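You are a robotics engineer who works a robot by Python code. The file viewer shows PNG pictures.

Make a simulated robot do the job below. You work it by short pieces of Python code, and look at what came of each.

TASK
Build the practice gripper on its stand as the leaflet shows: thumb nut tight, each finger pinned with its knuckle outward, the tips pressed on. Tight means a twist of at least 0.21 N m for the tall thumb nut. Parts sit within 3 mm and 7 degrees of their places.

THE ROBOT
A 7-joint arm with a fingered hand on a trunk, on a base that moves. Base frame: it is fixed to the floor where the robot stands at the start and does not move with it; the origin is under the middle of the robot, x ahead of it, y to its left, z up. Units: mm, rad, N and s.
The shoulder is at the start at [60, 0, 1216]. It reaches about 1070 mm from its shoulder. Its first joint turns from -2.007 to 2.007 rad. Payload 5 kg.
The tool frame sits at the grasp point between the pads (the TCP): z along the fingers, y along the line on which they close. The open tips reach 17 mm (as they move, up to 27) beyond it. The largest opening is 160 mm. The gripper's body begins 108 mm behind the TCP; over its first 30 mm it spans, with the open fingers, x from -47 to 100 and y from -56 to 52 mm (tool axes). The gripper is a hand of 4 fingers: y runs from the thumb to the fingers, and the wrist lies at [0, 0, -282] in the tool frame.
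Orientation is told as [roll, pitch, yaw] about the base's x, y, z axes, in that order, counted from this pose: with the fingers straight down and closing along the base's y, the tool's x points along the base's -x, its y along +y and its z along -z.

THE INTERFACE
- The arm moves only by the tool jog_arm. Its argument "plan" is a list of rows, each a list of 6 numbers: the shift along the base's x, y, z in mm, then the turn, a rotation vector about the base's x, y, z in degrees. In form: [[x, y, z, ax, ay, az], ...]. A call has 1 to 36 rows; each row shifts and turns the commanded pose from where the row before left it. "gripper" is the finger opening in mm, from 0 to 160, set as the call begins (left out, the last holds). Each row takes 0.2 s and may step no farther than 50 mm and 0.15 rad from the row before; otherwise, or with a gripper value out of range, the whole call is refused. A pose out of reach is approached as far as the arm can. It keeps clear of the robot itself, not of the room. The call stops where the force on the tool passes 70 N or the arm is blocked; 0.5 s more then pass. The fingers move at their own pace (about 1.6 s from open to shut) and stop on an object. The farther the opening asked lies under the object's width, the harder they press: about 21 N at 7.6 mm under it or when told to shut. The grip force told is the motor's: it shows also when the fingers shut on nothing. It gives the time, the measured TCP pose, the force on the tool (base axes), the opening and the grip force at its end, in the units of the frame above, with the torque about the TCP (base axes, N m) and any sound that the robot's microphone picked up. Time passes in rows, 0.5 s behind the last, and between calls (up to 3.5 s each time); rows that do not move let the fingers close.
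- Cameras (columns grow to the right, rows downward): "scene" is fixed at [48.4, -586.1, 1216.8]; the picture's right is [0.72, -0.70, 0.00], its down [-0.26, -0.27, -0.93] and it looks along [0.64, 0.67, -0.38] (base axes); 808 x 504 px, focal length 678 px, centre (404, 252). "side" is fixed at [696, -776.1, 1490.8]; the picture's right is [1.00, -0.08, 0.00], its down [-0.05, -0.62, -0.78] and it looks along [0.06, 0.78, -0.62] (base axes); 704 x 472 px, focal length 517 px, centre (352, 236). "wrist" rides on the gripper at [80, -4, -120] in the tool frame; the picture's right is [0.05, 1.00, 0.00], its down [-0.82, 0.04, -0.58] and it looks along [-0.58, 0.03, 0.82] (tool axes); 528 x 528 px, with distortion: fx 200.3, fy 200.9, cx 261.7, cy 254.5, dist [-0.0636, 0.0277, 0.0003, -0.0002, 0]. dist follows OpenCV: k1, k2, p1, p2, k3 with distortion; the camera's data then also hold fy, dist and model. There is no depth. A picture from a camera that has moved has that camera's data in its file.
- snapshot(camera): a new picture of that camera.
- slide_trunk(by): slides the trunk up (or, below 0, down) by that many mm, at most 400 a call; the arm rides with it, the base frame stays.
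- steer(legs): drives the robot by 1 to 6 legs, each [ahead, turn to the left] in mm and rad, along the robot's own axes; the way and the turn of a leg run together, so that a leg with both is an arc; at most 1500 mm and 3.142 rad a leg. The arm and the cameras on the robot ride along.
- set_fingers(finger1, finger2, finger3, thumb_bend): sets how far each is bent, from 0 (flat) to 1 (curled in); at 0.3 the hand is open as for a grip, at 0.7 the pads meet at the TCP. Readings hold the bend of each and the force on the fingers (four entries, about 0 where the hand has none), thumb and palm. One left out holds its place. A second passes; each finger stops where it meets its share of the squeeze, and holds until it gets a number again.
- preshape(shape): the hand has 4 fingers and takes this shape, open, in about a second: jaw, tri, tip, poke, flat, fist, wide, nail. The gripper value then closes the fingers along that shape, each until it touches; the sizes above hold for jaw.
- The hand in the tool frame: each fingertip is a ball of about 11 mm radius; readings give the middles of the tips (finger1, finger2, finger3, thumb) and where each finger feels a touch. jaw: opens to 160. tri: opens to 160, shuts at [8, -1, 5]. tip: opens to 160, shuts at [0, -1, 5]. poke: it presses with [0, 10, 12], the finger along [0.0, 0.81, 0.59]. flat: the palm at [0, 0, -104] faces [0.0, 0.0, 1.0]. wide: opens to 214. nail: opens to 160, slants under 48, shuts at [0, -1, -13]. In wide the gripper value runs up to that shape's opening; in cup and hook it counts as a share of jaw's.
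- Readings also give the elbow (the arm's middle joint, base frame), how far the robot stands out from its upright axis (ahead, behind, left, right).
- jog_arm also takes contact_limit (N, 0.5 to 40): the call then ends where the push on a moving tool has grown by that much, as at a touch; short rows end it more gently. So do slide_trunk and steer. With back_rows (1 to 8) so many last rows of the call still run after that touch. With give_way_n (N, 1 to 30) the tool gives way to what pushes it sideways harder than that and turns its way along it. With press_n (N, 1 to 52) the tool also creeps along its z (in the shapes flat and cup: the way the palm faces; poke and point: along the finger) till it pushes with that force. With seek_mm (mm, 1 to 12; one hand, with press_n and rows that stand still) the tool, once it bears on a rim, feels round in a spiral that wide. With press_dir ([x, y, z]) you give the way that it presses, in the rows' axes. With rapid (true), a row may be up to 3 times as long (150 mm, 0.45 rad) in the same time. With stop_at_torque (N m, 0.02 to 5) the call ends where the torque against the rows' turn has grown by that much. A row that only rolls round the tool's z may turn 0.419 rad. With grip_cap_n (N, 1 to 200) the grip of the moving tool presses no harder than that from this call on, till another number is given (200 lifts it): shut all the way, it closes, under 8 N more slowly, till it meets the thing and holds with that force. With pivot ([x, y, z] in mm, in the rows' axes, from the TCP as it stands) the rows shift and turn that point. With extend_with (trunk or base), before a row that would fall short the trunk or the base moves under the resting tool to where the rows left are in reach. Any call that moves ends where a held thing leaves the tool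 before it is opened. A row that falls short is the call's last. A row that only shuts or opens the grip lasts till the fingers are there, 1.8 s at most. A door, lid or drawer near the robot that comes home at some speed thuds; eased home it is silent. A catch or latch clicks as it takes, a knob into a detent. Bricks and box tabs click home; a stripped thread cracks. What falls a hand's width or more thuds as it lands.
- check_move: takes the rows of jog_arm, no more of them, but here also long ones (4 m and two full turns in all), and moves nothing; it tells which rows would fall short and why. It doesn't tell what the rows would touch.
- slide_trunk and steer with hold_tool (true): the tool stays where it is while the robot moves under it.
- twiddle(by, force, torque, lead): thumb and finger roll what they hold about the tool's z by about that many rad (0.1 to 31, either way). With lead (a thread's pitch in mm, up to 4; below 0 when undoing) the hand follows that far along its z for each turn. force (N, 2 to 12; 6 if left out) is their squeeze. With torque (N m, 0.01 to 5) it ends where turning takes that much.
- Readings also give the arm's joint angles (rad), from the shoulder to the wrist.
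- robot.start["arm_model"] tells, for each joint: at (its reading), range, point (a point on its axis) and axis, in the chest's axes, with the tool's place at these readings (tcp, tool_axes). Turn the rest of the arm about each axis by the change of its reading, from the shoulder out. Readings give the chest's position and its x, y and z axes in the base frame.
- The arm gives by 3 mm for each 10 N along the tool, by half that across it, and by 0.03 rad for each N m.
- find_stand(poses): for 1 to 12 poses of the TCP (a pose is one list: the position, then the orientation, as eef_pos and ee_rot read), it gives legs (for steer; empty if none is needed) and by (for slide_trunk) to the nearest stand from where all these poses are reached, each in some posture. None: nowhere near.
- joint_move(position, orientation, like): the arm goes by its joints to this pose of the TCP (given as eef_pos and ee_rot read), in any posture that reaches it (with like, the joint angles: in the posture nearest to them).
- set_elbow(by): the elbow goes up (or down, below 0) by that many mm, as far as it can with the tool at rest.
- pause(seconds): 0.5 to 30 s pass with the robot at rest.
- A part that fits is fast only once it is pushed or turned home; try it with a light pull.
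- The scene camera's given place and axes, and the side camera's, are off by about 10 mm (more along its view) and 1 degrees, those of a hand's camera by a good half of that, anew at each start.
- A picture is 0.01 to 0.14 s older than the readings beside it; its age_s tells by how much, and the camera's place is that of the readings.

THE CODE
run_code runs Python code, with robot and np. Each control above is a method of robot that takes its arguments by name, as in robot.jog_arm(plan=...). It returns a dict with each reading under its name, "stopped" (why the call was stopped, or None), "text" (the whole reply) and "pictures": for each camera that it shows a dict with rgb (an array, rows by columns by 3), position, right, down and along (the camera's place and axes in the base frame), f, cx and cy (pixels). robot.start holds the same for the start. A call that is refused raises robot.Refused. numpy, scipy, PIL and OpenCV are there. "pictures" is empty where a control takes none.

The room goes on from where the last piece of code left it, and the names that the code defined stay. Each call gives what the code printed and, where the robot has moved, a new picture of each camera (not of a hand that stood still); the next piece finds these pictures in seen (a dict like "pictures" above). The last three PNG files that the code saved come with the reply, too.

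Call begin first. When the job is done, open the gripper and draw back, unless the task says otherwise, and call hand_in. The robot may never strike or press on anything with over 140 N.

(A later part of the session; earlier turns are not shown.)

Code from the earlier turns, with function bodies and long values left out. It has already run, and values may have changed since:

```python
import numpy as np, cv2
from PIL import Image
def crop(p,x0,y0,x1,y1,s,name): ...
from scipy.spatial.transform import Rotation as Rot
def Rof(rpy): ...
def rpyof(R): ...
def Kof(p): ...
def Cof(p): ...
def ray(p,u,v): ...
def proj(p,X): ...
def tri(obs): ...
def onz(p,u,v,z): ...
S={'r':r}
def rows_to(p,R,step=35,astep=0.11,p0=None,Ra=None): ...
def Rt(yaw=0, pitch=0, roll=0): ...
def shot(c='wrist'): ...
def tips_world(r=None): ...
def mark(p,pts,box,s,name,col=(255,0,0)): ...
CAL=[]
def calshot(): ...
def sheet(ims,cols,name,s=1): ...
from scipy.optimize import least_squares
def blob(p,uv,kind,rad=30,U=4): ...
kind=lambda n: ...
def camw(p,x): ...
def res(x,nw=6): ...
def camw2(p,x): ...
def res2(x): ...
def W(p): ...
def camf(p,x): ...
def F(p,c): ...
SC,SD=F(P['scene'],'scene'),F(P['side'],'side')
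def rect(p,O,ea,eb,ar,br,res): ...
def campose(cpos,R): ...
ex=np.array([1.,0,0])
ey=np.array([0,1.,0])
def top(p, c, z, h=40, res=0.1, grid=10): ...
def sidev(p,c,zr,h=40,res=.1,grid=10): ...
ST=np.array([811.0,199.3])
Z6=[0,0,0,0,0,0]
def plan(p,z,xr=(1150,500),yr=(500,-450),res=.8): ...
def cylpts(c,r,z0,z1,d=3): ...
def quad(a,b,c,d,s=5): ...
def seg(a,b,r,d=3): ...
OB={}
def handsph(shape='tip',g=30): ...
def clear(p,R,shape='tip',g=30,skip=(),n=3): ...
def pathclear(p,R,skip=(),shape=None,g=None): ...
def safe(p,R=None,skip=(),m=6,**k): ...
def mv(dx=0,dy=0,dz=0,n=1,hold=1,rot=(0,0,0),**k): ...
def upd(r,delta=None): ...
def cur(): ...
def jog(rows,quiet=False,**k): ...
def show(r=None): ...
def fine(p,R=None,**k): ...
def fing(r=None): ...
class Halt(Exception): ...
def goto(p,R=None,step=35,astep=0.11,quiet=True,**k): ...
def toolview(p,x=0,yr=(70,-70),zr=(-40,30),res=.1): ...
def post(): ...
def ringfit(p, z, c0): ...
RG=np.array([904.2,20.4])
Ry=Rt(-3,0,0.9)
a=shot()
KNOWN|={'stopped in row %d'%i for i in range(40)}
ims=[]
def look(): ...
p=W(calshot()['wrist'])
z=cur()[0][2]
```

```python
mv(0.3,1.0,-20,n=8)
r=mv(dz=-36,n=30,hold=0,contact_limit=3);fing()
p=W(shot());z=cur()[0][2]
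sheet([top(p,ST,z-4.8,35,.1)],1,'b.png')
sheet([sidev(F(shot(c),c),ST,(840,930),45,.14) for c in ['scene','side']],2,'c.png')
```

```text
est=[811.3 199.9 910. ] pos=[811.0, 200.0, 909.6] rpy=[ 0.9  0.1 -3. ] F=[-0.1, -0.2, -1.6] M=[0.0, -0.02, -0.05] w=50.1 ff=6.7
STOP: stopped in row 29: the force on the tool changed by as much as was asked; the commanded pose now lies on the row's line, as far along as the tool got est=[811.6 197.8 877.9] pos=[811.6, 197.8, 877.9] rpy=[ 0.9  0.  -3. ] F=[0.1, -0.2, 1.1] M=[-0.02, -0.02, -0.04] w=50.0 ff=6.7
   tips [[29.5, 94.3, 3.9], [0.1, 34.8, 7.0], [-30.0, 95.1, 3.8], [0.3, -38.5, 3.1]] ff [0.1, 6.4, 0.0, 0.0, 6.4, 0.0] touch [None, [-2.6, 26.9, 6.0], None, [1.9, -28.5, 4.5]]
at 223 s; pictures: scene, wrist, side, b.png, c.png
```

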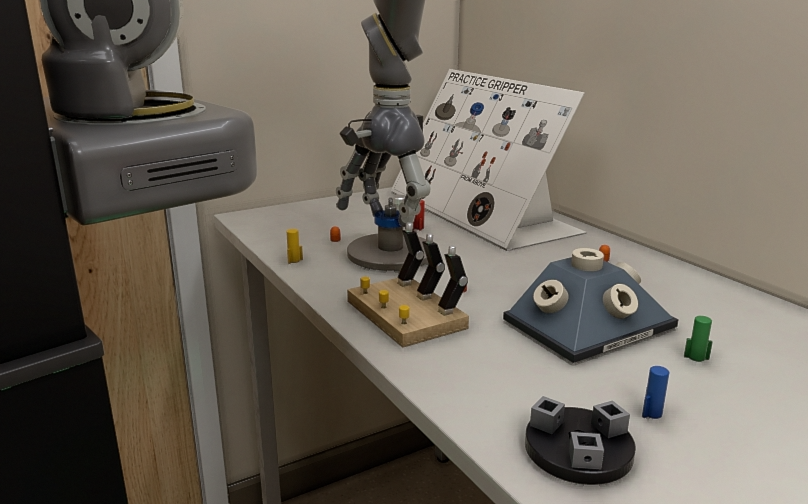

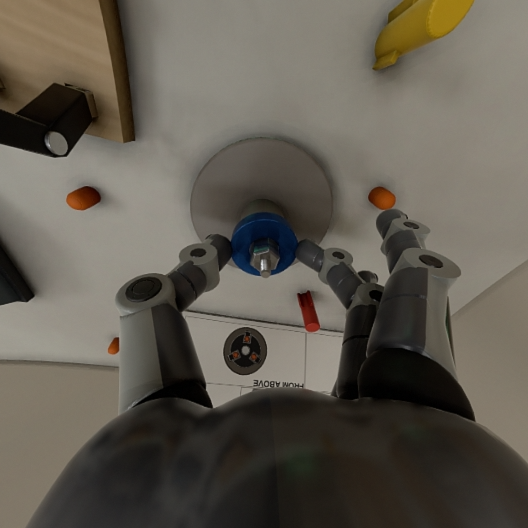

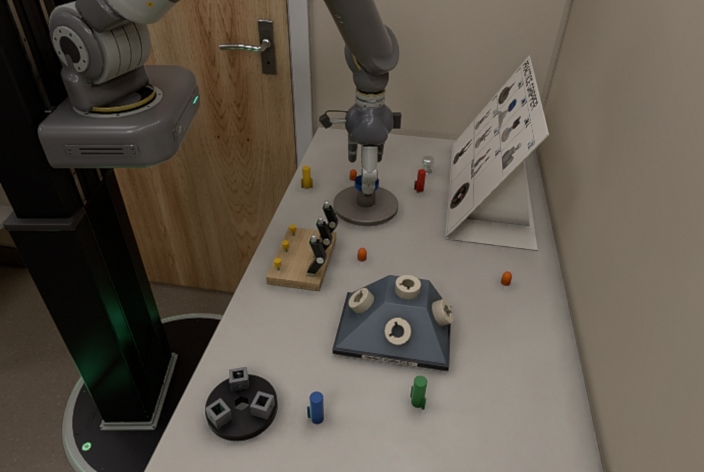

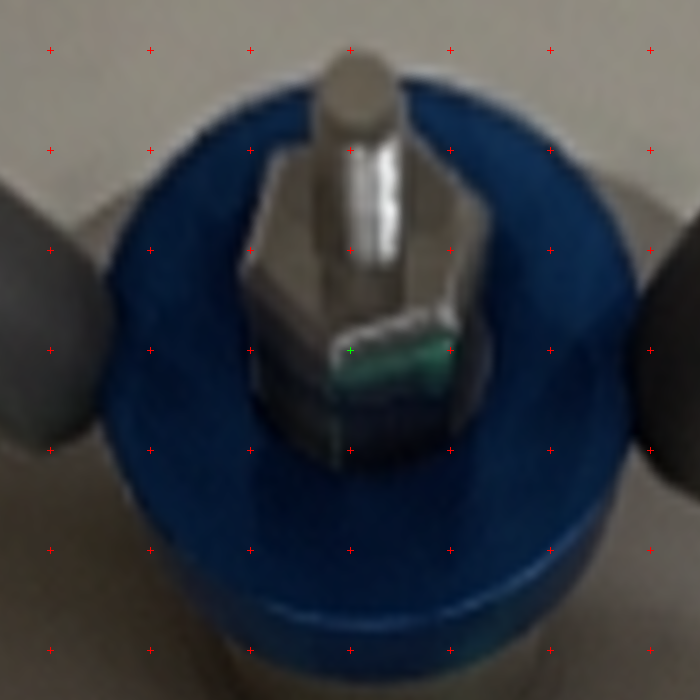

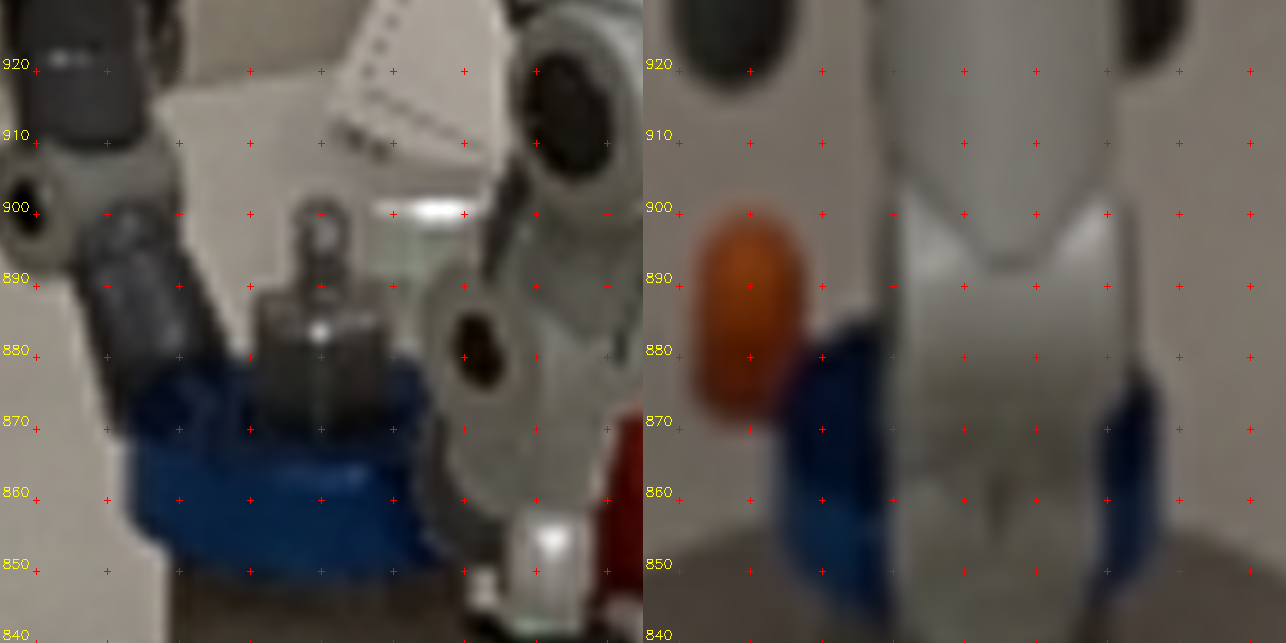

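```python
def jog(rows,quiet=False,**k):
    rows=np.array(rows,float);p0=S['p'].copy()
    r=robot.jog_arm(plan=rows.tolist(),**k)
    D=rows[:,:3].sum(0);z=np.array(r['eef_pos'],float)
    if any(q in k for q in('give_way_n','pivot','seek_mm')): upd(r,'reset')
    elif r['stopped'] or 'press_n' in k:
        u=D if ('press_n' not in k) else np.array(k.get('press_dir',Rof(r['ee_rot'])[:,2]),float)
        if np.linalg.norm(u)<1e-6: upd(r,'reset')
        else:
            u=u/np.linalg.norm(u);b=D if 'press_n' in k else 0*D
            upd(r,b+u*((z-p0-b)@u))
    else: upd(r,D)
    if not quiet: show(r)
    extra=[l for l in r['text'].split('\n') if l.split(':')[0] not in KNOWN and not l.startswith('at ')]
    if extra: print('   >>',extra)
    return r
def show(r=None):
    r=r or S['r']
    print(('STOP: '+str(r['stopped'])[:75]+' | ' if r.get('stopped') else '')+f"est={S['p'].round(1)} pos={r['eef_pos']} rpy={np.degrees(r['ee_rot']).round(1)} F={r.get('mean force',r['force'])} M={r['moment']} w={r['width']} ff={r['finger_force']}")
S['p']=np.array([811.4,199.5,877.9])
jog([Z6]*2,gripper=72)
mv(dz=70,n=5)
OB['stand']=np.vstack([OB['stand'],cylpts(ST,27.5,858,872)])
safe([760,100,1000],Rt(-15))
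upd(robot.preshape(shape='jaw'))
PV=[]
safe([680,-250,960],Rt(-15));post()
PA=np.array([573,-305.])
safe(campose([*PA,1030],Rt(-15)),Rt(-15));PV.append(W(calshot()['wrist']));post()
for yaw in (-15,-75):
    safe([*PA,880],Rt(yaw));PV.append(W(calshot()['wrist']));post()
sheet([top(q,PA,834,60,.15) for q in PV],2,'a.png')
```

```text
est=[811.4 199.5 877.9] pos=[811.5, 197.8, 877.9] rpy=[ 1.   0.1 -3. ] F=[-0.02, 0.09, 0.28] M=[-0.01, 0.01, 0.0] w=70.9 ff=0.1
est=[810.6 198.7 948.5] pos=[809.9, 198.0, 949.0] rpy=[ 1.  0. -3.] F=[-0.2, 0.1, 0.4] M=[0.01, 0.02, -0.01] w=71.0 ff=0.1
  q [1.536, 0.724, 0.922, 2.004, -1.049, 0.963, -1.77] elbow [382.6, -160.9, 1486.8] chest z 1213.4
  q [1.517, 0.888, 0.801, 1.843, -1.134, 0.944, -1.855] elbow [384.6, -203.8, 1435.8] chest z 1213.7
  q [1.698, 0.84, 0.773, 2.044, -1.171, 0.787, -1.838] elbow [330.0, -190.8, 1452.4] chest z 1212.9
  q [1.564, 0.763, 0.618, 2.039, -0.974, 0.691, -0.876] elbow [367.2, -176.8, 1471.1] chest z 1213.0
at 237 s; pictures: scene, wrist, side, a.png
```

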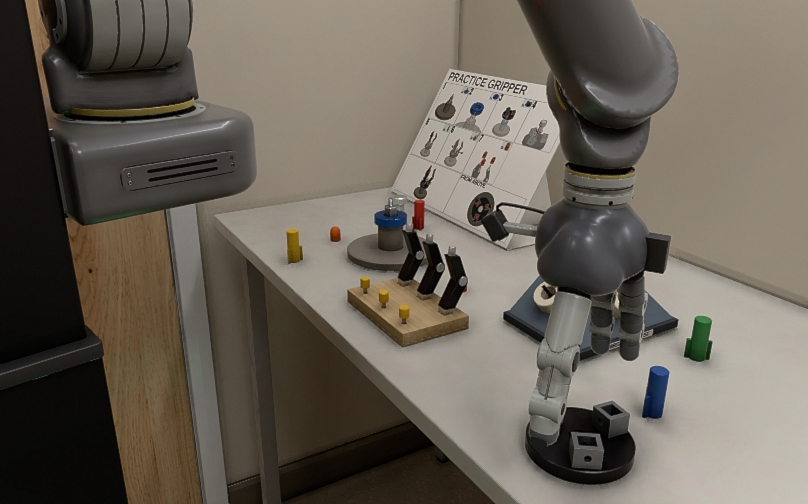

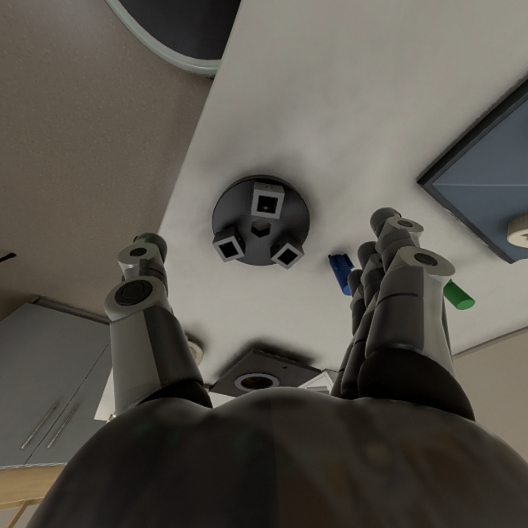

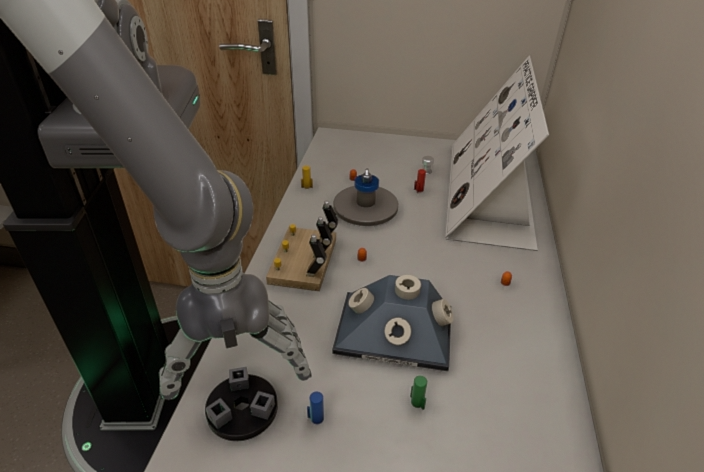

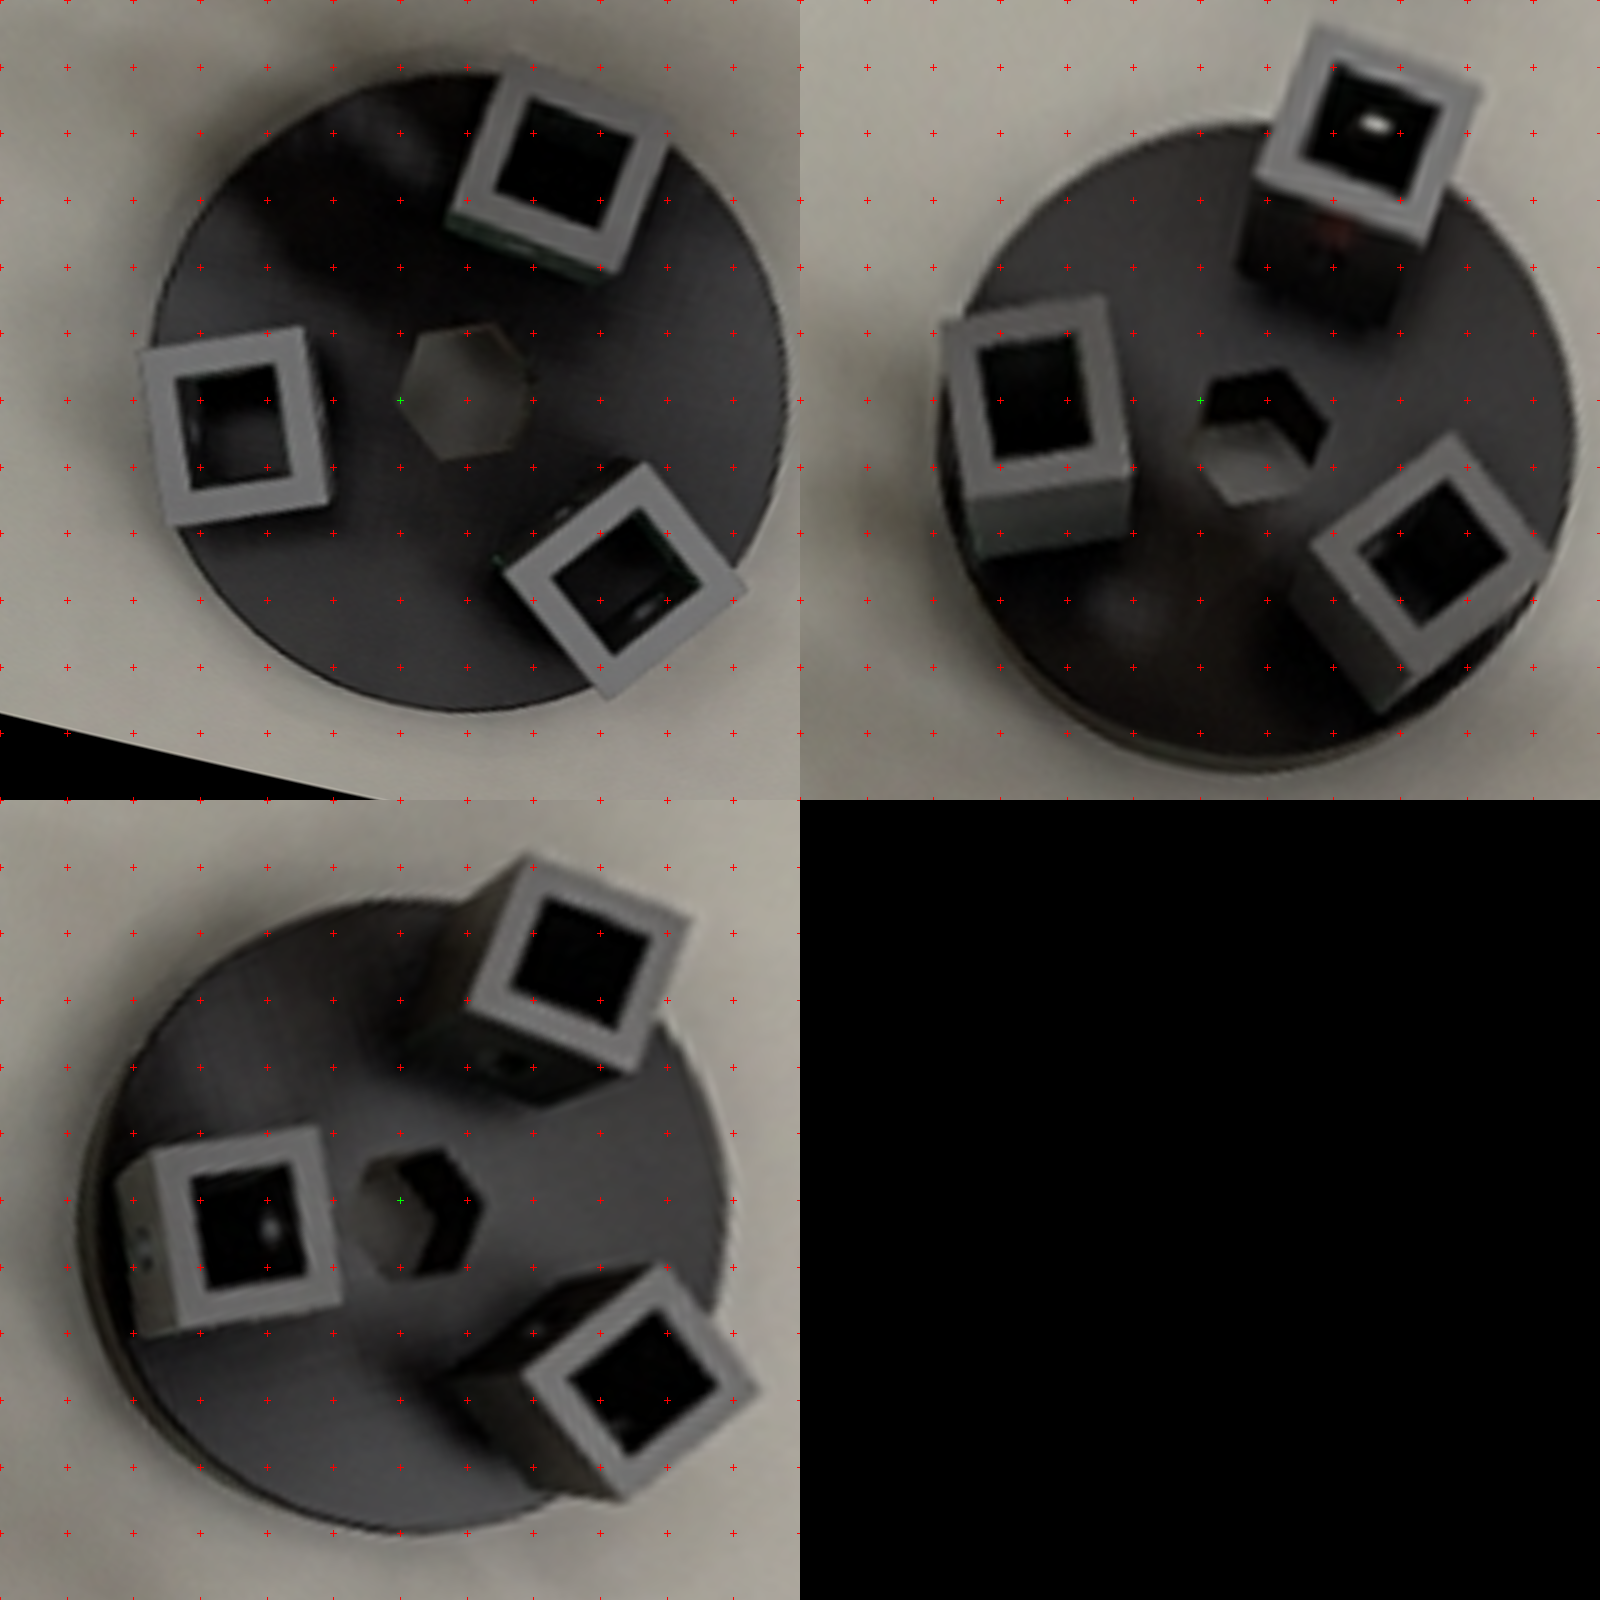

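```python
def unrect(p,c,z,h,res,uv,off=(0,0)):
    X=[c[0]+h-(uv[1]-off[1])*res,c[1]+h-(uv[0]-off[0])*res,z];return (p,*proj(p,X)[0])
cs=[[(511,55),(672,110),(617,271),(452,208),(138,350),(302,326),(331,502),(168,527),(645,461),(748,589),(608,699),(503,572)],
[(1318,22),(1482,85),(1424,244),(1257,175),(940,320),(1103,294),(1131,468),(968,497),(1452,432),(1553,558),(1410,672),(1309,545)],
[(528,851),(693,917),(636,1074),(466,1006),(152,1152),(317,1126),(343,1301),(179,1329),(660,1263),(762,1391),(623,1503),(521,1374)]]
offs=[(0,0),(800,0),(0,800)]
Xc=np.array([tri([unrect(PV[j],PA,834,60,.15,cs[j][i],offs[j]) for j in range(3)])[0] for i in range(12)]);print(Xc)
cen=Xc.mean(0);print(cen)
for k in range(3):
    q=Xc[4*k:4*k+4];d=q.mean(0)-cen;print(np.degrees(np.arctan2(d[1],d[0])),np.hypot(*d[:2]),[round(np.linalg.norm(q[i]-q[(i+1)%4]),1) for i in range(4)])
sheet([top(q,cen,814,60,.15) for q in PV[:2]],2,'a.png')
Image.fromarray(sidev(SC,cen,(770,860),70,.12,5)).save('b.png')
```

```text
[[ 623.01 -320.95  840.63]
 [ 614.25 -344.65  840.44]
 [ 591.22 -336.39  840.55]
 [ 600.84 -312.22  840.52]
 [ 579.98 -266.64  840.5 ]
 [ 583.53 -290.32  840.89]
 [ 558.26 -294.3   840.97]
 [ 554.4  -270.73  840.38]
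 [ 563.9  -340.3   840.44]
 [ 545.45 -354.86  840.84]
 [ 529.3  -334.62  840.57]
 [ 547.74 -319.75  840.66]]
[ 574.32 -315.48  840.62]
-21.612135828573457 35.50174501404349 [np.float64(25.3), np.float64(24.5), np.float64(26.0), np.float64(23.8)]
98.58163544600411 35.37721915545796 [np.float64(23.9), np.float64(25.6), np.float64(23.9), np.float64(25.9)]
-141.690283914719 35.335799361691194 [np.float64(23.5), np.float64(25.9), np.float64(23.7), np.float64(26.1)]
at 237 s; pictures: a.png, b.png
```

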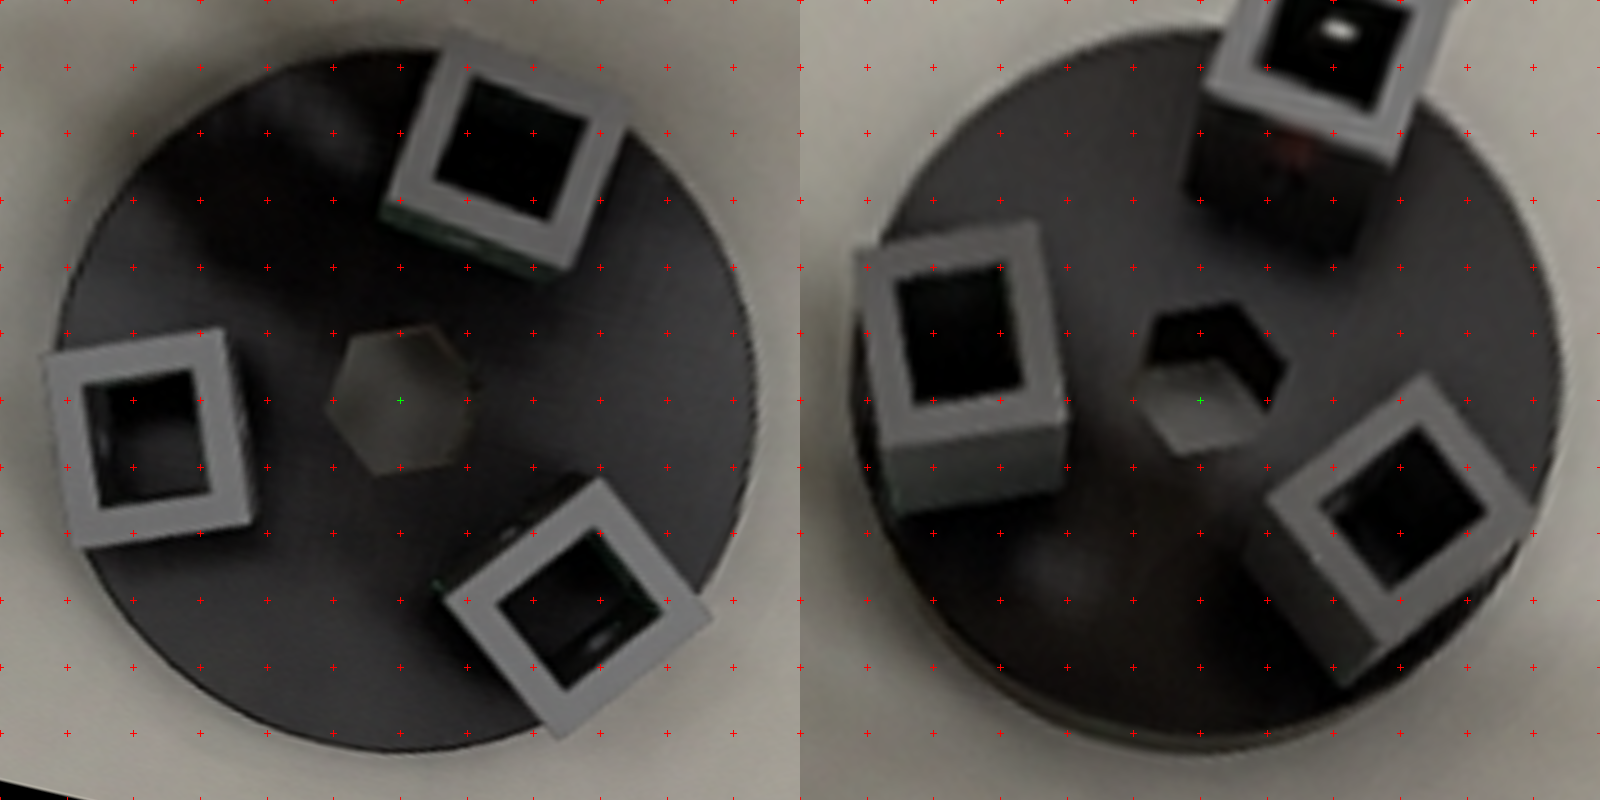

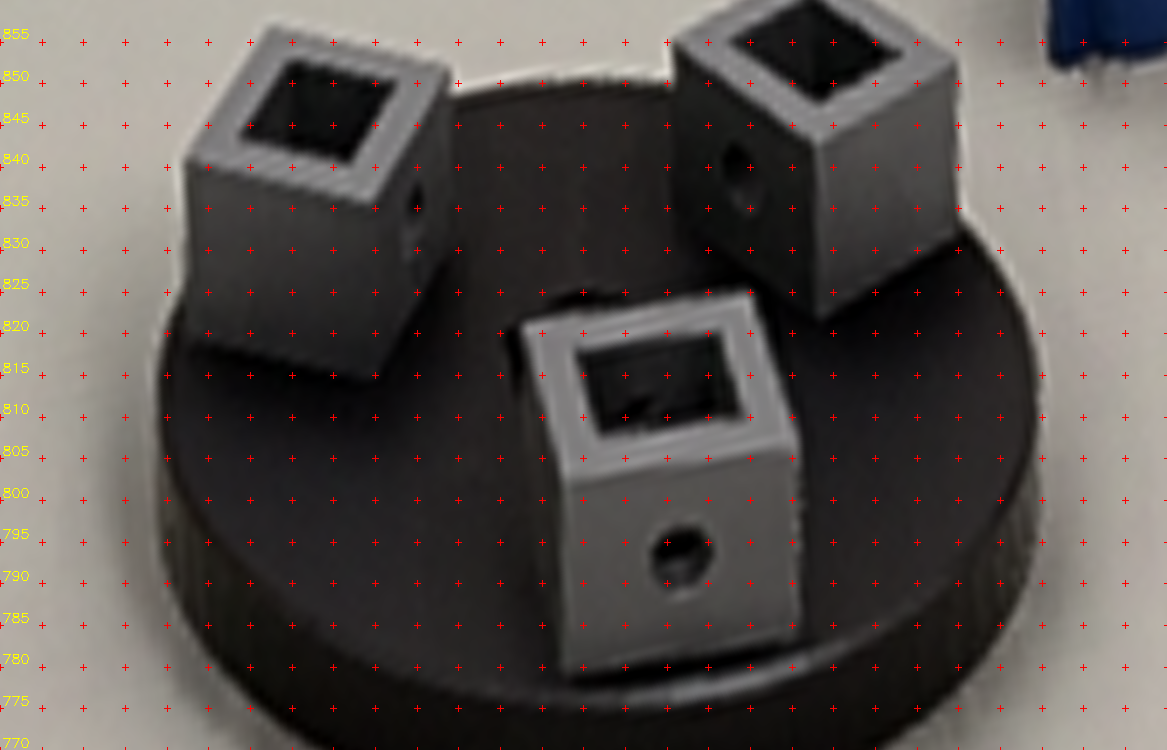

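```python
PA=cen[:2].copy()
AM=robot.start['arm_model'];q0=np.array(AM['at']);QR=np.array(AM['range'])
def fk(q,dz=0):
    Rr=np.eye(3);t=np.zeros(3);pts=[]
    for i in range(7):
        a=np.array(AM['axis'][i]);pt=np.array(AM['point'][i]);pts.append(Rr@pt+t)
        Ri=Rot.from_rotvec(a/np.linalg.norm(a)*(q[i]-q0[i])).as_matrix()
        t=t+Rr@(pt-Ri@pt);Rr=Rr@Ri
    Cx=np.array(S['r']['chest axes']);cp=np.array(S['r']['chest position'])+[0,0,dz]
    return cp+Cx@(Rr@np.array(AM['tcp'])+t),Cx@Rr@np.array(AM['tool_axes']),[cp+Cx@x for x in pts]
print(fk(S['r']['joint angles'])[0],S['r']['eef_pos'])
def ik(p,R,qi,dz=0):
    def f(q):
        a,b,pts=fk(q,dz);m=(q-QR.mean(1))/(QR[:,1]-QR[:,0])*2
        return np.r_[(a-p),200*Rot.from_matrix(b@R.T).as_rotvec(),.5*m**3,(1700-pts[3][2])/1500]
    s=least_squares(f,np.clip(qi,QR[:,0]+.01,QR[:,1]-.01),bounds=(QR[:,0],QR[:,1]));return s.x,np.linalg.norm(s.fun[:6]),fk(s.x,dz)[2][3]
def rad(a): return np.array([np.cos(np.radians(a)),np.sin(np.radians(a)),0])
for opt in [(-15,105,-135),(45,-75,165)]:
    for a in opt:
        for nm,p,R in [('fing',np.r_[ST,965]+35*rad(a),Rt(a)),('pin',np.r_[ST,903]+75*rad(a),Rt(a+180,45))]:
            sols=[ik(p,R,[.3,.7,.5,1.9,-.9,s6,s7]) for s7 in(-2,0,2) for s6 in (1,)]
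            sols=[s for s in sols if s[1]<1]
            print(a,nm,[(s[0].round(2).tolist(),s[2].round().tolist()) for s in sols[:1]],clear(p,R,'tip',14,skip=('f1','f2','f3','nut'),n=1))
```

```text
[ 617.39 -274.08  878.39] [573.7, -305.9, 879.2]
-15 fing [([0.23, 0.53, 0.38, 1.98, -0.51, 0.8, -1.12], [584.0, 94.0, 1528.0])] [(57.4, 'stand', (0, 17, 6))]
-15 pin [([0.1, 1.24, 0.12, 0.97, -0.61, 2.09, 1.13], [735.0, 108.0, 1302.0])] [(-1.7, 'leaflet', (96, -6, -132))]
105 fing [([0.74, 0.84, 1.17, 2.09, -1.31, 1.11, -2.64], [612.0, -41.0, 1458.0])] [(57.3, 'stand', (0, 17, 6))]
105 pin [([-0.74, 0.84, -0.07, 1.87, -1.1, 1.18, 0.76], [580.0, 341.0, 1442.0])] [(42.2, 'stand', (0, 17, 6))]
-135 fing [([-0.81, 0.56, -0.85, 2.17, -2.26, -0.81, -2.59], [527.0, 273.0, 1528.0])] [(57.4, 'stand', (0, 17, 6))]
-135 pin [([0.34, 0.66, -0.12, 2.54, -0.88, -1.02, -1.33], [612.0, 39.0, 1496.0])] [(42.2, 'stand', (0, 17, 6))]
45 fing [([0.52, 0.67, 0.83, 1.99, -0.94, 0.93, -1.82], [603.0, 30.0, 1500.0])] [(57.4, 'stand', (0, 17, 6))]
45 pin [([-0.75, 1.37, -0.86, 1.07, -2.01, -2.05, -1.6], [645.0, 376.0, 1265.0])] [(42.1, 'stand', (0, 17, 6))]
-75 fing [([0.25, 0.48, 0.34, 2.07, -0.45, 0.74, -0.13], [566.0, 92.0, 1540.0])] [(57.3, 'stand', (0, 17, 6))]
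-75 pin [([0.09, 0.95, -0.39, 1.72, -1.71, -1.58, -0.81], [691.0, 93.0, 1410.0])] [(42.1, 'stand', (0, 17, 6))]
165 fing [([-0.78, 0.49, -0.71, 2.18, 0.34, 0.75, 1.38], [517.0, 257.0, 1540.0])] [(57.4, 'stand', (0, 17, 6))]
165 pin [] [(42.1, 'stand', (0, 17, 6))]
at 237 s; pictures: none, as the robot has not moved
```

```python
def fk(q,dz=0):
    Rr=np.eye(3);t=np.zeros(3);pts=[]
    for i in range(7):
        a=np.array(AM['axis'][i]);pt=np.array(AM['point'][i]);pts.append(Rr@pt+t)
        Ri=Rot.from_rotvec(a/np.linalg.norm(a)*(q[i]-q0[i])).as_matrix()
        t=t+Rr@(pt-Ri@pt);Rr=Rr@Ri
    Cx=np.array(S['r']['chest axes']).T;cp=np.array(S['r']['chest position'])+[0,0,dz]
    return cp+Cx@(Rr@np.array(AM['tcp'])+t),Cx@Rr@np.array(AM['tool_axes']).T,[cp+Cx@x for x in pts]
a,b,_=fk(S['r']['joint angles']);print(a,S['r']['eef_pos'],rpyof(b),S['r']['ee_rot'])
for opt in [(-15,105,-135),(45,-75,165)]:
    for a in opt:
        for th in (30,45):
            p,R=np.r_[ST,903]+90*rad(a),Rt(a+180,th)
            sols=[ik(p,R,[.3,.7,.5,1.9,-.9,1,s7]) for s7 in(-2,0,2)]
            sols=[s for s in sols if s[1]<1]
            print(a,th,[(s[0].round(2).tolist(),s[2].round().tolist()) for s in sols[:2]],clear(p,R,'tip',14,skip=('f1','f2','f3','nut','stand'),n=1))
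```

```text
[ 574.02 -305.83  878.31] [573.7, -305.9, 879.2] [-0.    0.   -1.31] [0.001, 0.002, -1.311]
-15 30 [([-0.1, 1.04, -0.02, 1.24, -0.32, 1.63, 1.3], [711.0, 130.0, 1374.0]), ([-0.1, 1.04, -0.02, 1.24, -0.32, 1.63, 1.3], [711.0, 130.0, 1374.0])] [(16.2, 'leaflet', (96, -6, -132))]
-15 45 [([-0.01, 1.29, 0.13, 0.86, -0.67, 2.18, 1.1], [740.0, 103.0, 1283.0]), ([-0.01, 1.29, 0.13, 0.86, -0.67, 2.18, 1.1], [740.0, 103.0, 1283.0])] [(-14.5, 'leaflet', (96, -6, -132))]
105 30 [([-0.7, 0.72, 0.03, 1.94, -0.96, 0.97, 0.71], [584.0, 285.0, 1478.0]), ([-0.7, 0.72, 0.03, 1.94, -0.96, 0.97, 0.71], [584.0, 285.0, 1478.0])] [(69.7, 'tipA', (0, 17, 6))]
105 45 [([-0.83, 0.85, -0.01, 1.83, -1.12, 1.25, 0.76], [584.0, 336.0, 1438.0]), ([-0.83, 0.85, -0.01, 1.83, -1.13, 1.25, 0.76], [584.0, 336.0, 1438.0])] [(69.2, 'yellow', (0, -51, -35))]
-135 30 [([-0.07, 0.52, -0.29, 2.54, -1.07, -0.71, -1.1], [582.0, 107.0, 1530.0]), ([-0.07, 0.52, -0.29, 2.54, -1.07, -0.71, -1.1], [582.0, 107.0, 1530.0])] [(78.5, 'yellow', (-30, 124, -14))]
-135 45 [([0.26, 0.66, -0.13, 2.56, -0.89, -1.03, -1.35], [609.0, 27.0, 1496.0]), ([0.26, 0.66, -0.13, 2.56, -0.89, -1.03, -1.35], [609.0, 27.0, 1496.0])] [(61.6, 'p2', (96, -6, -132))]
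45 30 [([-0.48, 1.01, -0.06, 1.3, -0.61, 1.57, 0.77], [677.0, 255.0, 1384.0]), ([-0.48, 1.01, -0.06, 1.3, -0.61, 1.57, 0.77], [677.0, 255.0, 1384.0])] [(54.7, 'leaflet', (30, 124, -14))]
45 45 [([-0.55, 1.25, -0.18, 0.96, -0.81, 2.06, 0.5], [693.0, 289.0, 1300.0]), ([-0.55, 1.25, -0.18, 0.96, -0.81, 2.06, 0.5], [693.0, 289.0, 1300.0])] [(51.2, 'leaflet', (30, 124, -14))]
-75 30 [([-0.08, 0.8, -0.36, 1.84, 0.51, 1.22, 1.65], [661.0, 108.0, 1455.0]), ([-0.08, 0.8, -0.36, 1.84, 0.51, 1.22, 1.65], [661.0, 108.0, 1455.0])] [(72.1, 'rack', (30, 124, -14))]
-75 45 [([0.21, 0.91, -0.11, 1.7, 0.36, 1.42, 1.58], [674.0, 24.0, 1419.0]), ([0.21, 0.91, -0.11, 1.7, 0.36, 1.42, 1.58], [674.0, 24.0, 1419.0])] [(63.7, 'rack', (30, 124, -14))]
165 30 [] [(59.6, 'yellow', (30, 105, -30))]
165 45 [] [(49.8, 'yellow', (30, 100, -35))]
at 237 s; pictures: none, as the robot has not moved
```

```python
Ry=Rt(-51.6);g=np.r_[PA,837.5]+Ry@[0,-6.5,0]
safe(g+[0,0,35],Ry,gripper=96,skip=('palm',))
fine(g+[0,0,25],Ry)
r=goto(g,Ry,step=3,contact_limit=5);show();fing()
p=W(shot());sheet([top(p,PA,840.6,75,.15)],1,'a.png')
```

```text
est=[ 569.2 -319.5  837.4] pos=[569.1, -319.4, 837.0] rpy=[ -0.3  -0.2 -51.6] F=[-0.3, -0.6, 0.3] M=[-0.01, 0.02, -0.03] w=96.1 ff=0.0
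   tips [[29.3, 57.7, 7.3], [0.1, 59.1, 7.3], [-29.6, 58.1, 6.3], [0.2, -59.7, 3.8]] ff [0.1, 0.0, 0.0, 0.0, 0.0, 0.0] touch None
at 242 s; pictures: scene, wrist, side, a.png
```

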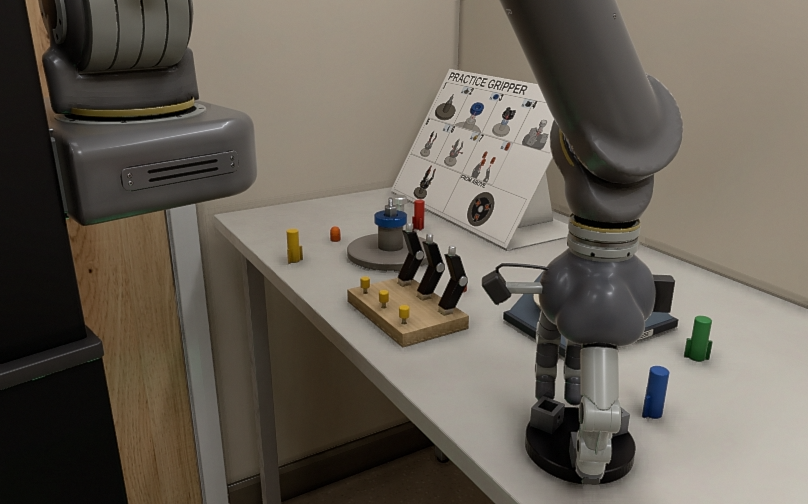

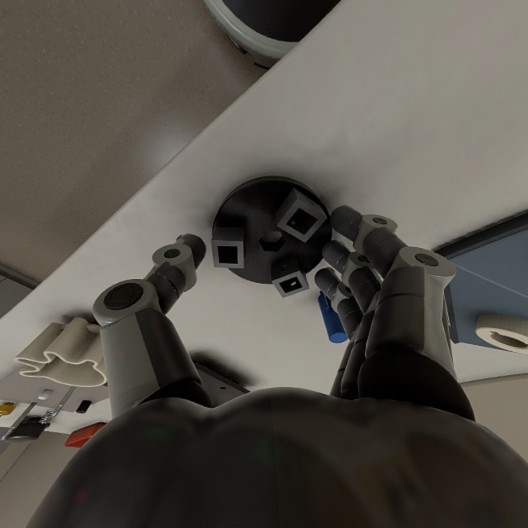

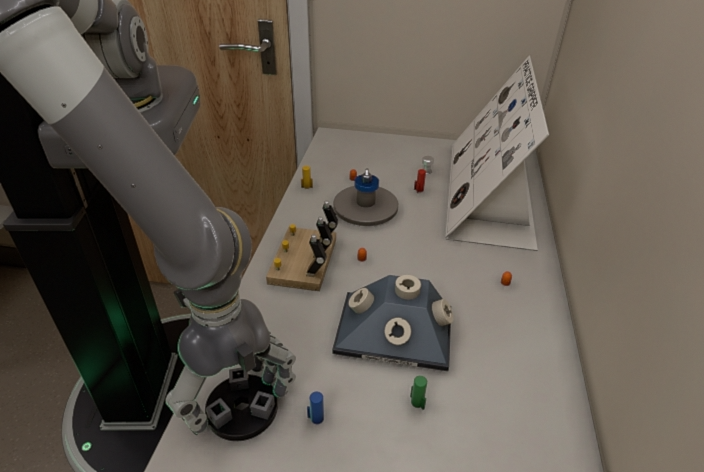

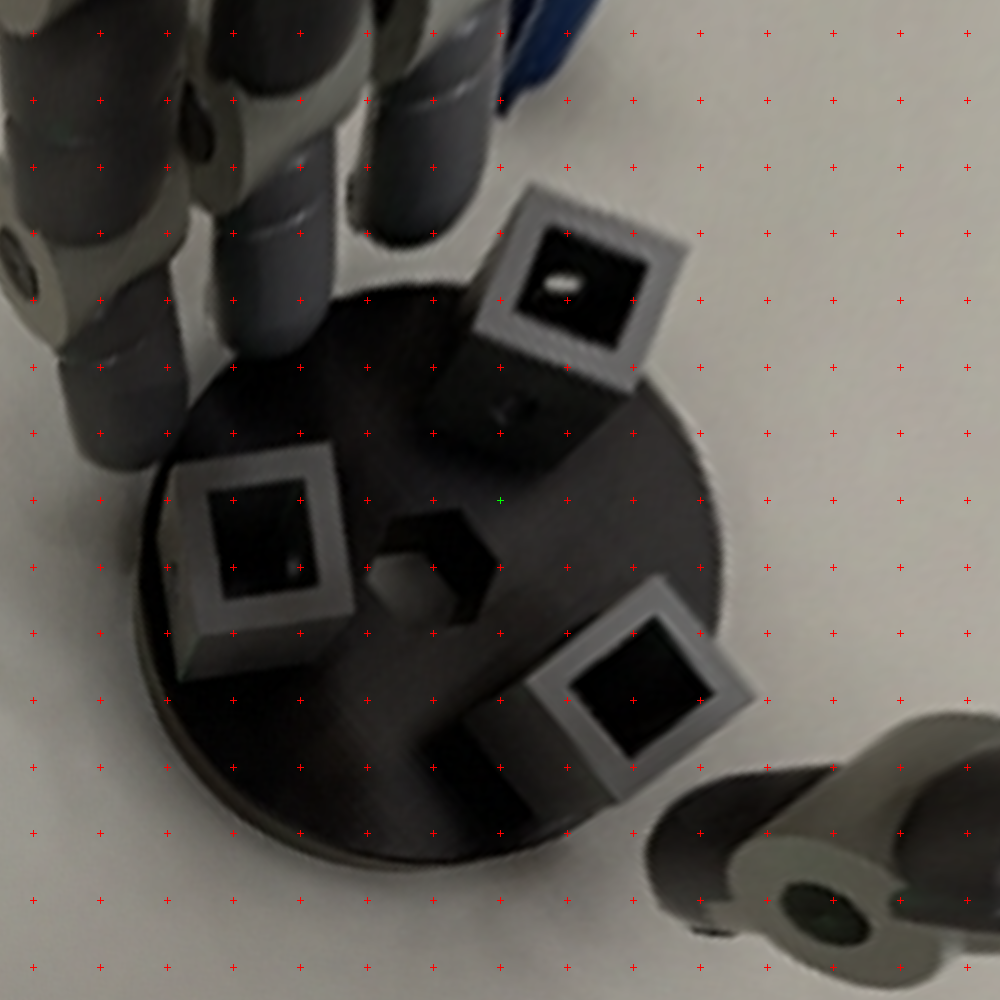

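```python
mv(-.5,.5,0,quiet=True)
r=jog([Z6]*6,gripper=67,grip_cap_n=16);fing()
r=jog([Z6]*3);fing()
ims=[shot()['rgb'][160:320,180:370]]
r=mv(dz=5,n=4,hold=3);fing()
for i in range(3):
    ims.append(shot()['rgb'][160:320,180:370]);upd(robot.pause(seconds=1.5));show();fing()
sheet(ims,2,'a.png',3.5)
```

```text
est=[ 568.8 -319.2  837.2] pos=[569.0, -319.6, 836.7] rpy=[ -0.2  -0.2 -51.5] F=[-0.11, -0.2, 0.1] M=[0.04, -0.06, 0.01] w=73.6 ff=16.3
   tips [[29.6, 50.0, 6.0], [-0.4, 37.4, 4.8], [-29.6, 50.2, 6.0], [-0.1, -51.4, 4.1]] ff [7.2, 0.0, 7.2, 0.0, 14.0, 0.0] touch [[34.4, 42.5, 5.7], None, [-34.5, 42.9, 5.5], [0.1, -41.7, 3.8]]
est=[ 568.8 -319.2  837.2] pos=[569.0, -319.6, 836.7] rpy=[ -0.2  -0.2 -51.5] F=[-0.33, -0.02, 0.12] M=[0.01, -0.01, -0.01] w=73.6 ff=16.1
   tips [[29.6, 50.0, 6.0], [-0.4, 37.4, 4.8], [-29.6, 50.2, 6.0], [-0.1, -51.4, 4.1]] ff [7.2, 0.1, 7.3, 0.0, 13.9, 0.0] touch [[33.9, 43.0, 5.8], None, [-33.1, 43.5, 6.3], [0.3, -40.3, 4.8]]
est=[ 569.1 -319.3  842.2] pos=[569.8, -319.5, 842.1] rpy=[ -0.3  -0.2 -51.5] F=[0.01, 0.17, -1.94] M=[-0.02, 0.05, 0.0] w=73.6 ff=15.6
   tips [[29.6, 50.0, 6.0], [-0.4, 37.4, 4.8], [-29.6, 50.2, 6.0], [-0.1, -51.4, 4.1]] ff [7.4, 0.0, 7.3, 0.1, 13.9, 0.0] touch [[33.8, 42.9, 6.8], None, [-33.5, 43.0, 7.7], [-0.6, -41.5, 3.9]]
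est=[ 569.1 -319.3  842.2] pos=[569.7, -319.4, 842.0] rpy=[ -0.3  -0.2 -51.5] F=[0.13, -0.21, -1.96] M=[0.01, -0.03, -0.03] w=73.6 ff=16.1
   tips [[29.6, 50.0, 6.0], [-0.4, 37.4, 4.8], [-29.6, 50.2, 6.0], [-0.1, -51.4, 4.1]] ff [7.4, 0.0, 7.3, 0.0, 13.9, 0.2] touch [[34.2, 43.2, 6.1], None, [-34.7, 42.9, 7.0], [0.2, -40.7, 4.4]]
est=[ 569.1 -319.3  842.2] pos=[569.7, -319.4, 842.0] rpy=[ -0.3  -0.2 -51.5] F=[-0.02, -0.25, -1.66] M=[-0.02, 0.03, -0.01] w=73.6 ff=16.3
   tips [[29.6, 50.0, 6.0], [-0.4, 37.4, 4.8], [-29.6, 50.2, 6.0], [-0.1, -51.4, 4.1]] ff [7.3, 0.0, 7.4, 0.1, 14.0, 0.0] touch [[34.2, 42.3, 5.7], None, [-34.0, 42.5, 6.5], [-0.3, -41.4, 3.5]]
est=[ 569.1 -319.3  842.2] pos=[569.7, -319.4, 842.0] rpy=[ -0.3  -0.2 -51.5] F=[-0.01, 0.0, -2.02] M=[-0.04, -0.02, 0.06] w=73.6 ff=16.2
   tips [[29.6, 50.0, 6.0], [-0.4, 37.4, 4.8], [-29.6, 50.2, 6.0], [-0.1, -51.4, 4.1]] ff [7.4, 0.0, 7.2, 0.0, 13.8, 0.0] touch [[33.8, 42.6, 5.3], None, [-33.4, 42.6, 6.7], [-0.4, -41.3, 4.3]]
at 251 s; pictures: scene, wrist, side, a.png
```

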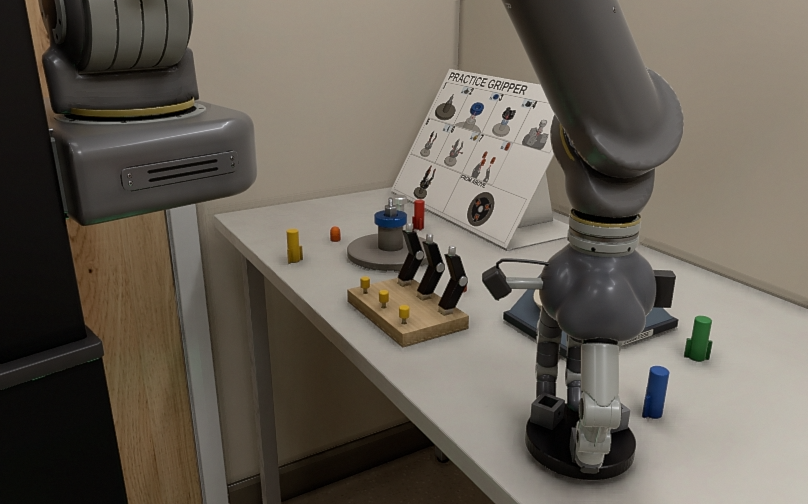

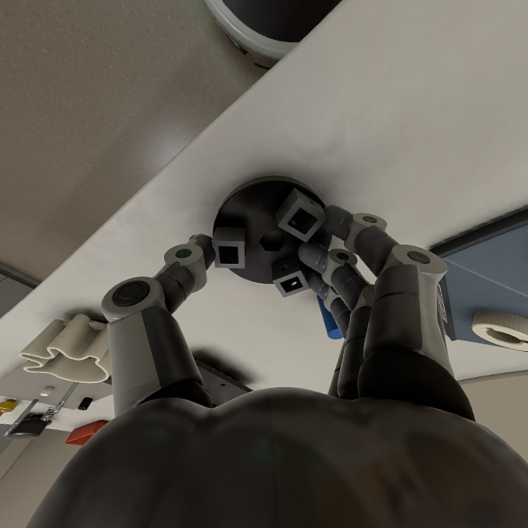

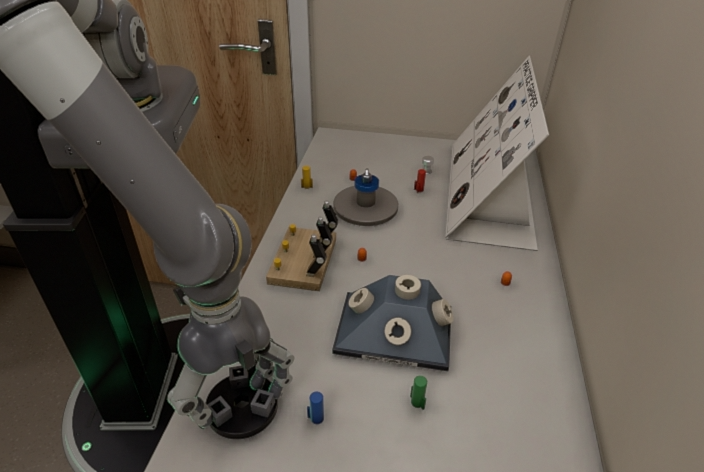

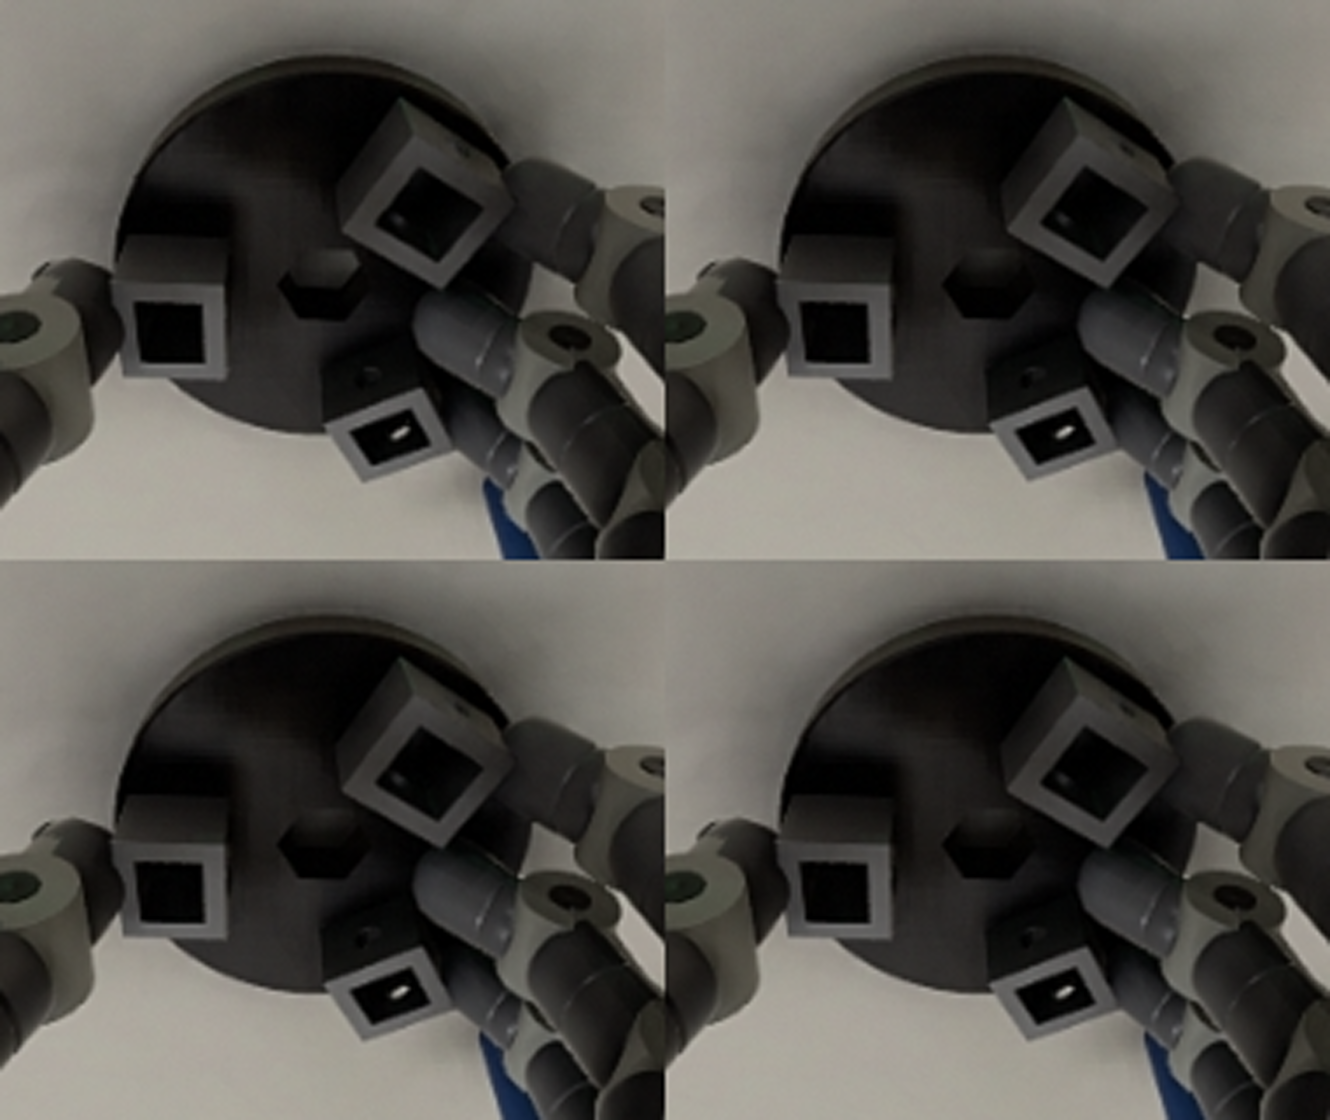

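```python
del OB['palm']
goto([569,-319,980],Ry,step=8);fing()
Rn=Rt(-105);g=np.r_[ST,0]+Rn@[0,-6.3,0]
safe([g[0],g[1],980],Rn,step=14,astep=.05);fing();post()
goto([g[0],g[1],945],Rn,step=7);fine([g[0],g[1],943],Rn);show()
p=W(calshot()['wrist']);z=cur()[0][2]
sheet([top(p,ST,z+3.3,60,.15),top(p,ST,813,85,.2125)],2,'a.png')
sheet([sidev(F(CAL[-1][c],c),ST,(840,960),60,.15) for c in ['scene','side']],2,'b.png')
```

```text
tips [[29.6, 50.0, 6.0], [-0.4, 37.4, 4.8], [-29.6, 50.2, 6.0], [-0.1, -51.4, 4.1]] ff [7.5, 0.0, 7.2, 0.0, 13.9, 0.1] touch [[34.4, 43.5, 6.4], None, [-33.9, 43.4, 7.0], [0.0, -40.8, 3.8]]
   tips [[29.6, 50.0, 6.0], [-0.4, 37.4, 4.8], [-29.6, 50.2, 6.0], [-0.1, -51.4, 4.1]] ff [7.6, 0.1, 7.5, 0.0, 13.7, 0.1] touch [[33.8, 42.9, 6.3], None, [-33.7, 43.1, 5.2], [-0.2, -41.1, 3.6]]
  q [0.374, 0.522, 0.73, 2.086, -0.752, 0.846, 0.689] elbow [564.9, 49.3, 1536.0] chest z 1214.3
est=[805.1 201.  942.9] pos=[805.5, 201.3, 942.8] rpy=[  -0.1    0.1 -104.6] F=[0.3, -0.2, -2.0] M=[-0.01, 0.03, 0.01] w=73.4 ff=16.1
at 268 s; pictures: scene, wrist, side, a.png, b.png
```

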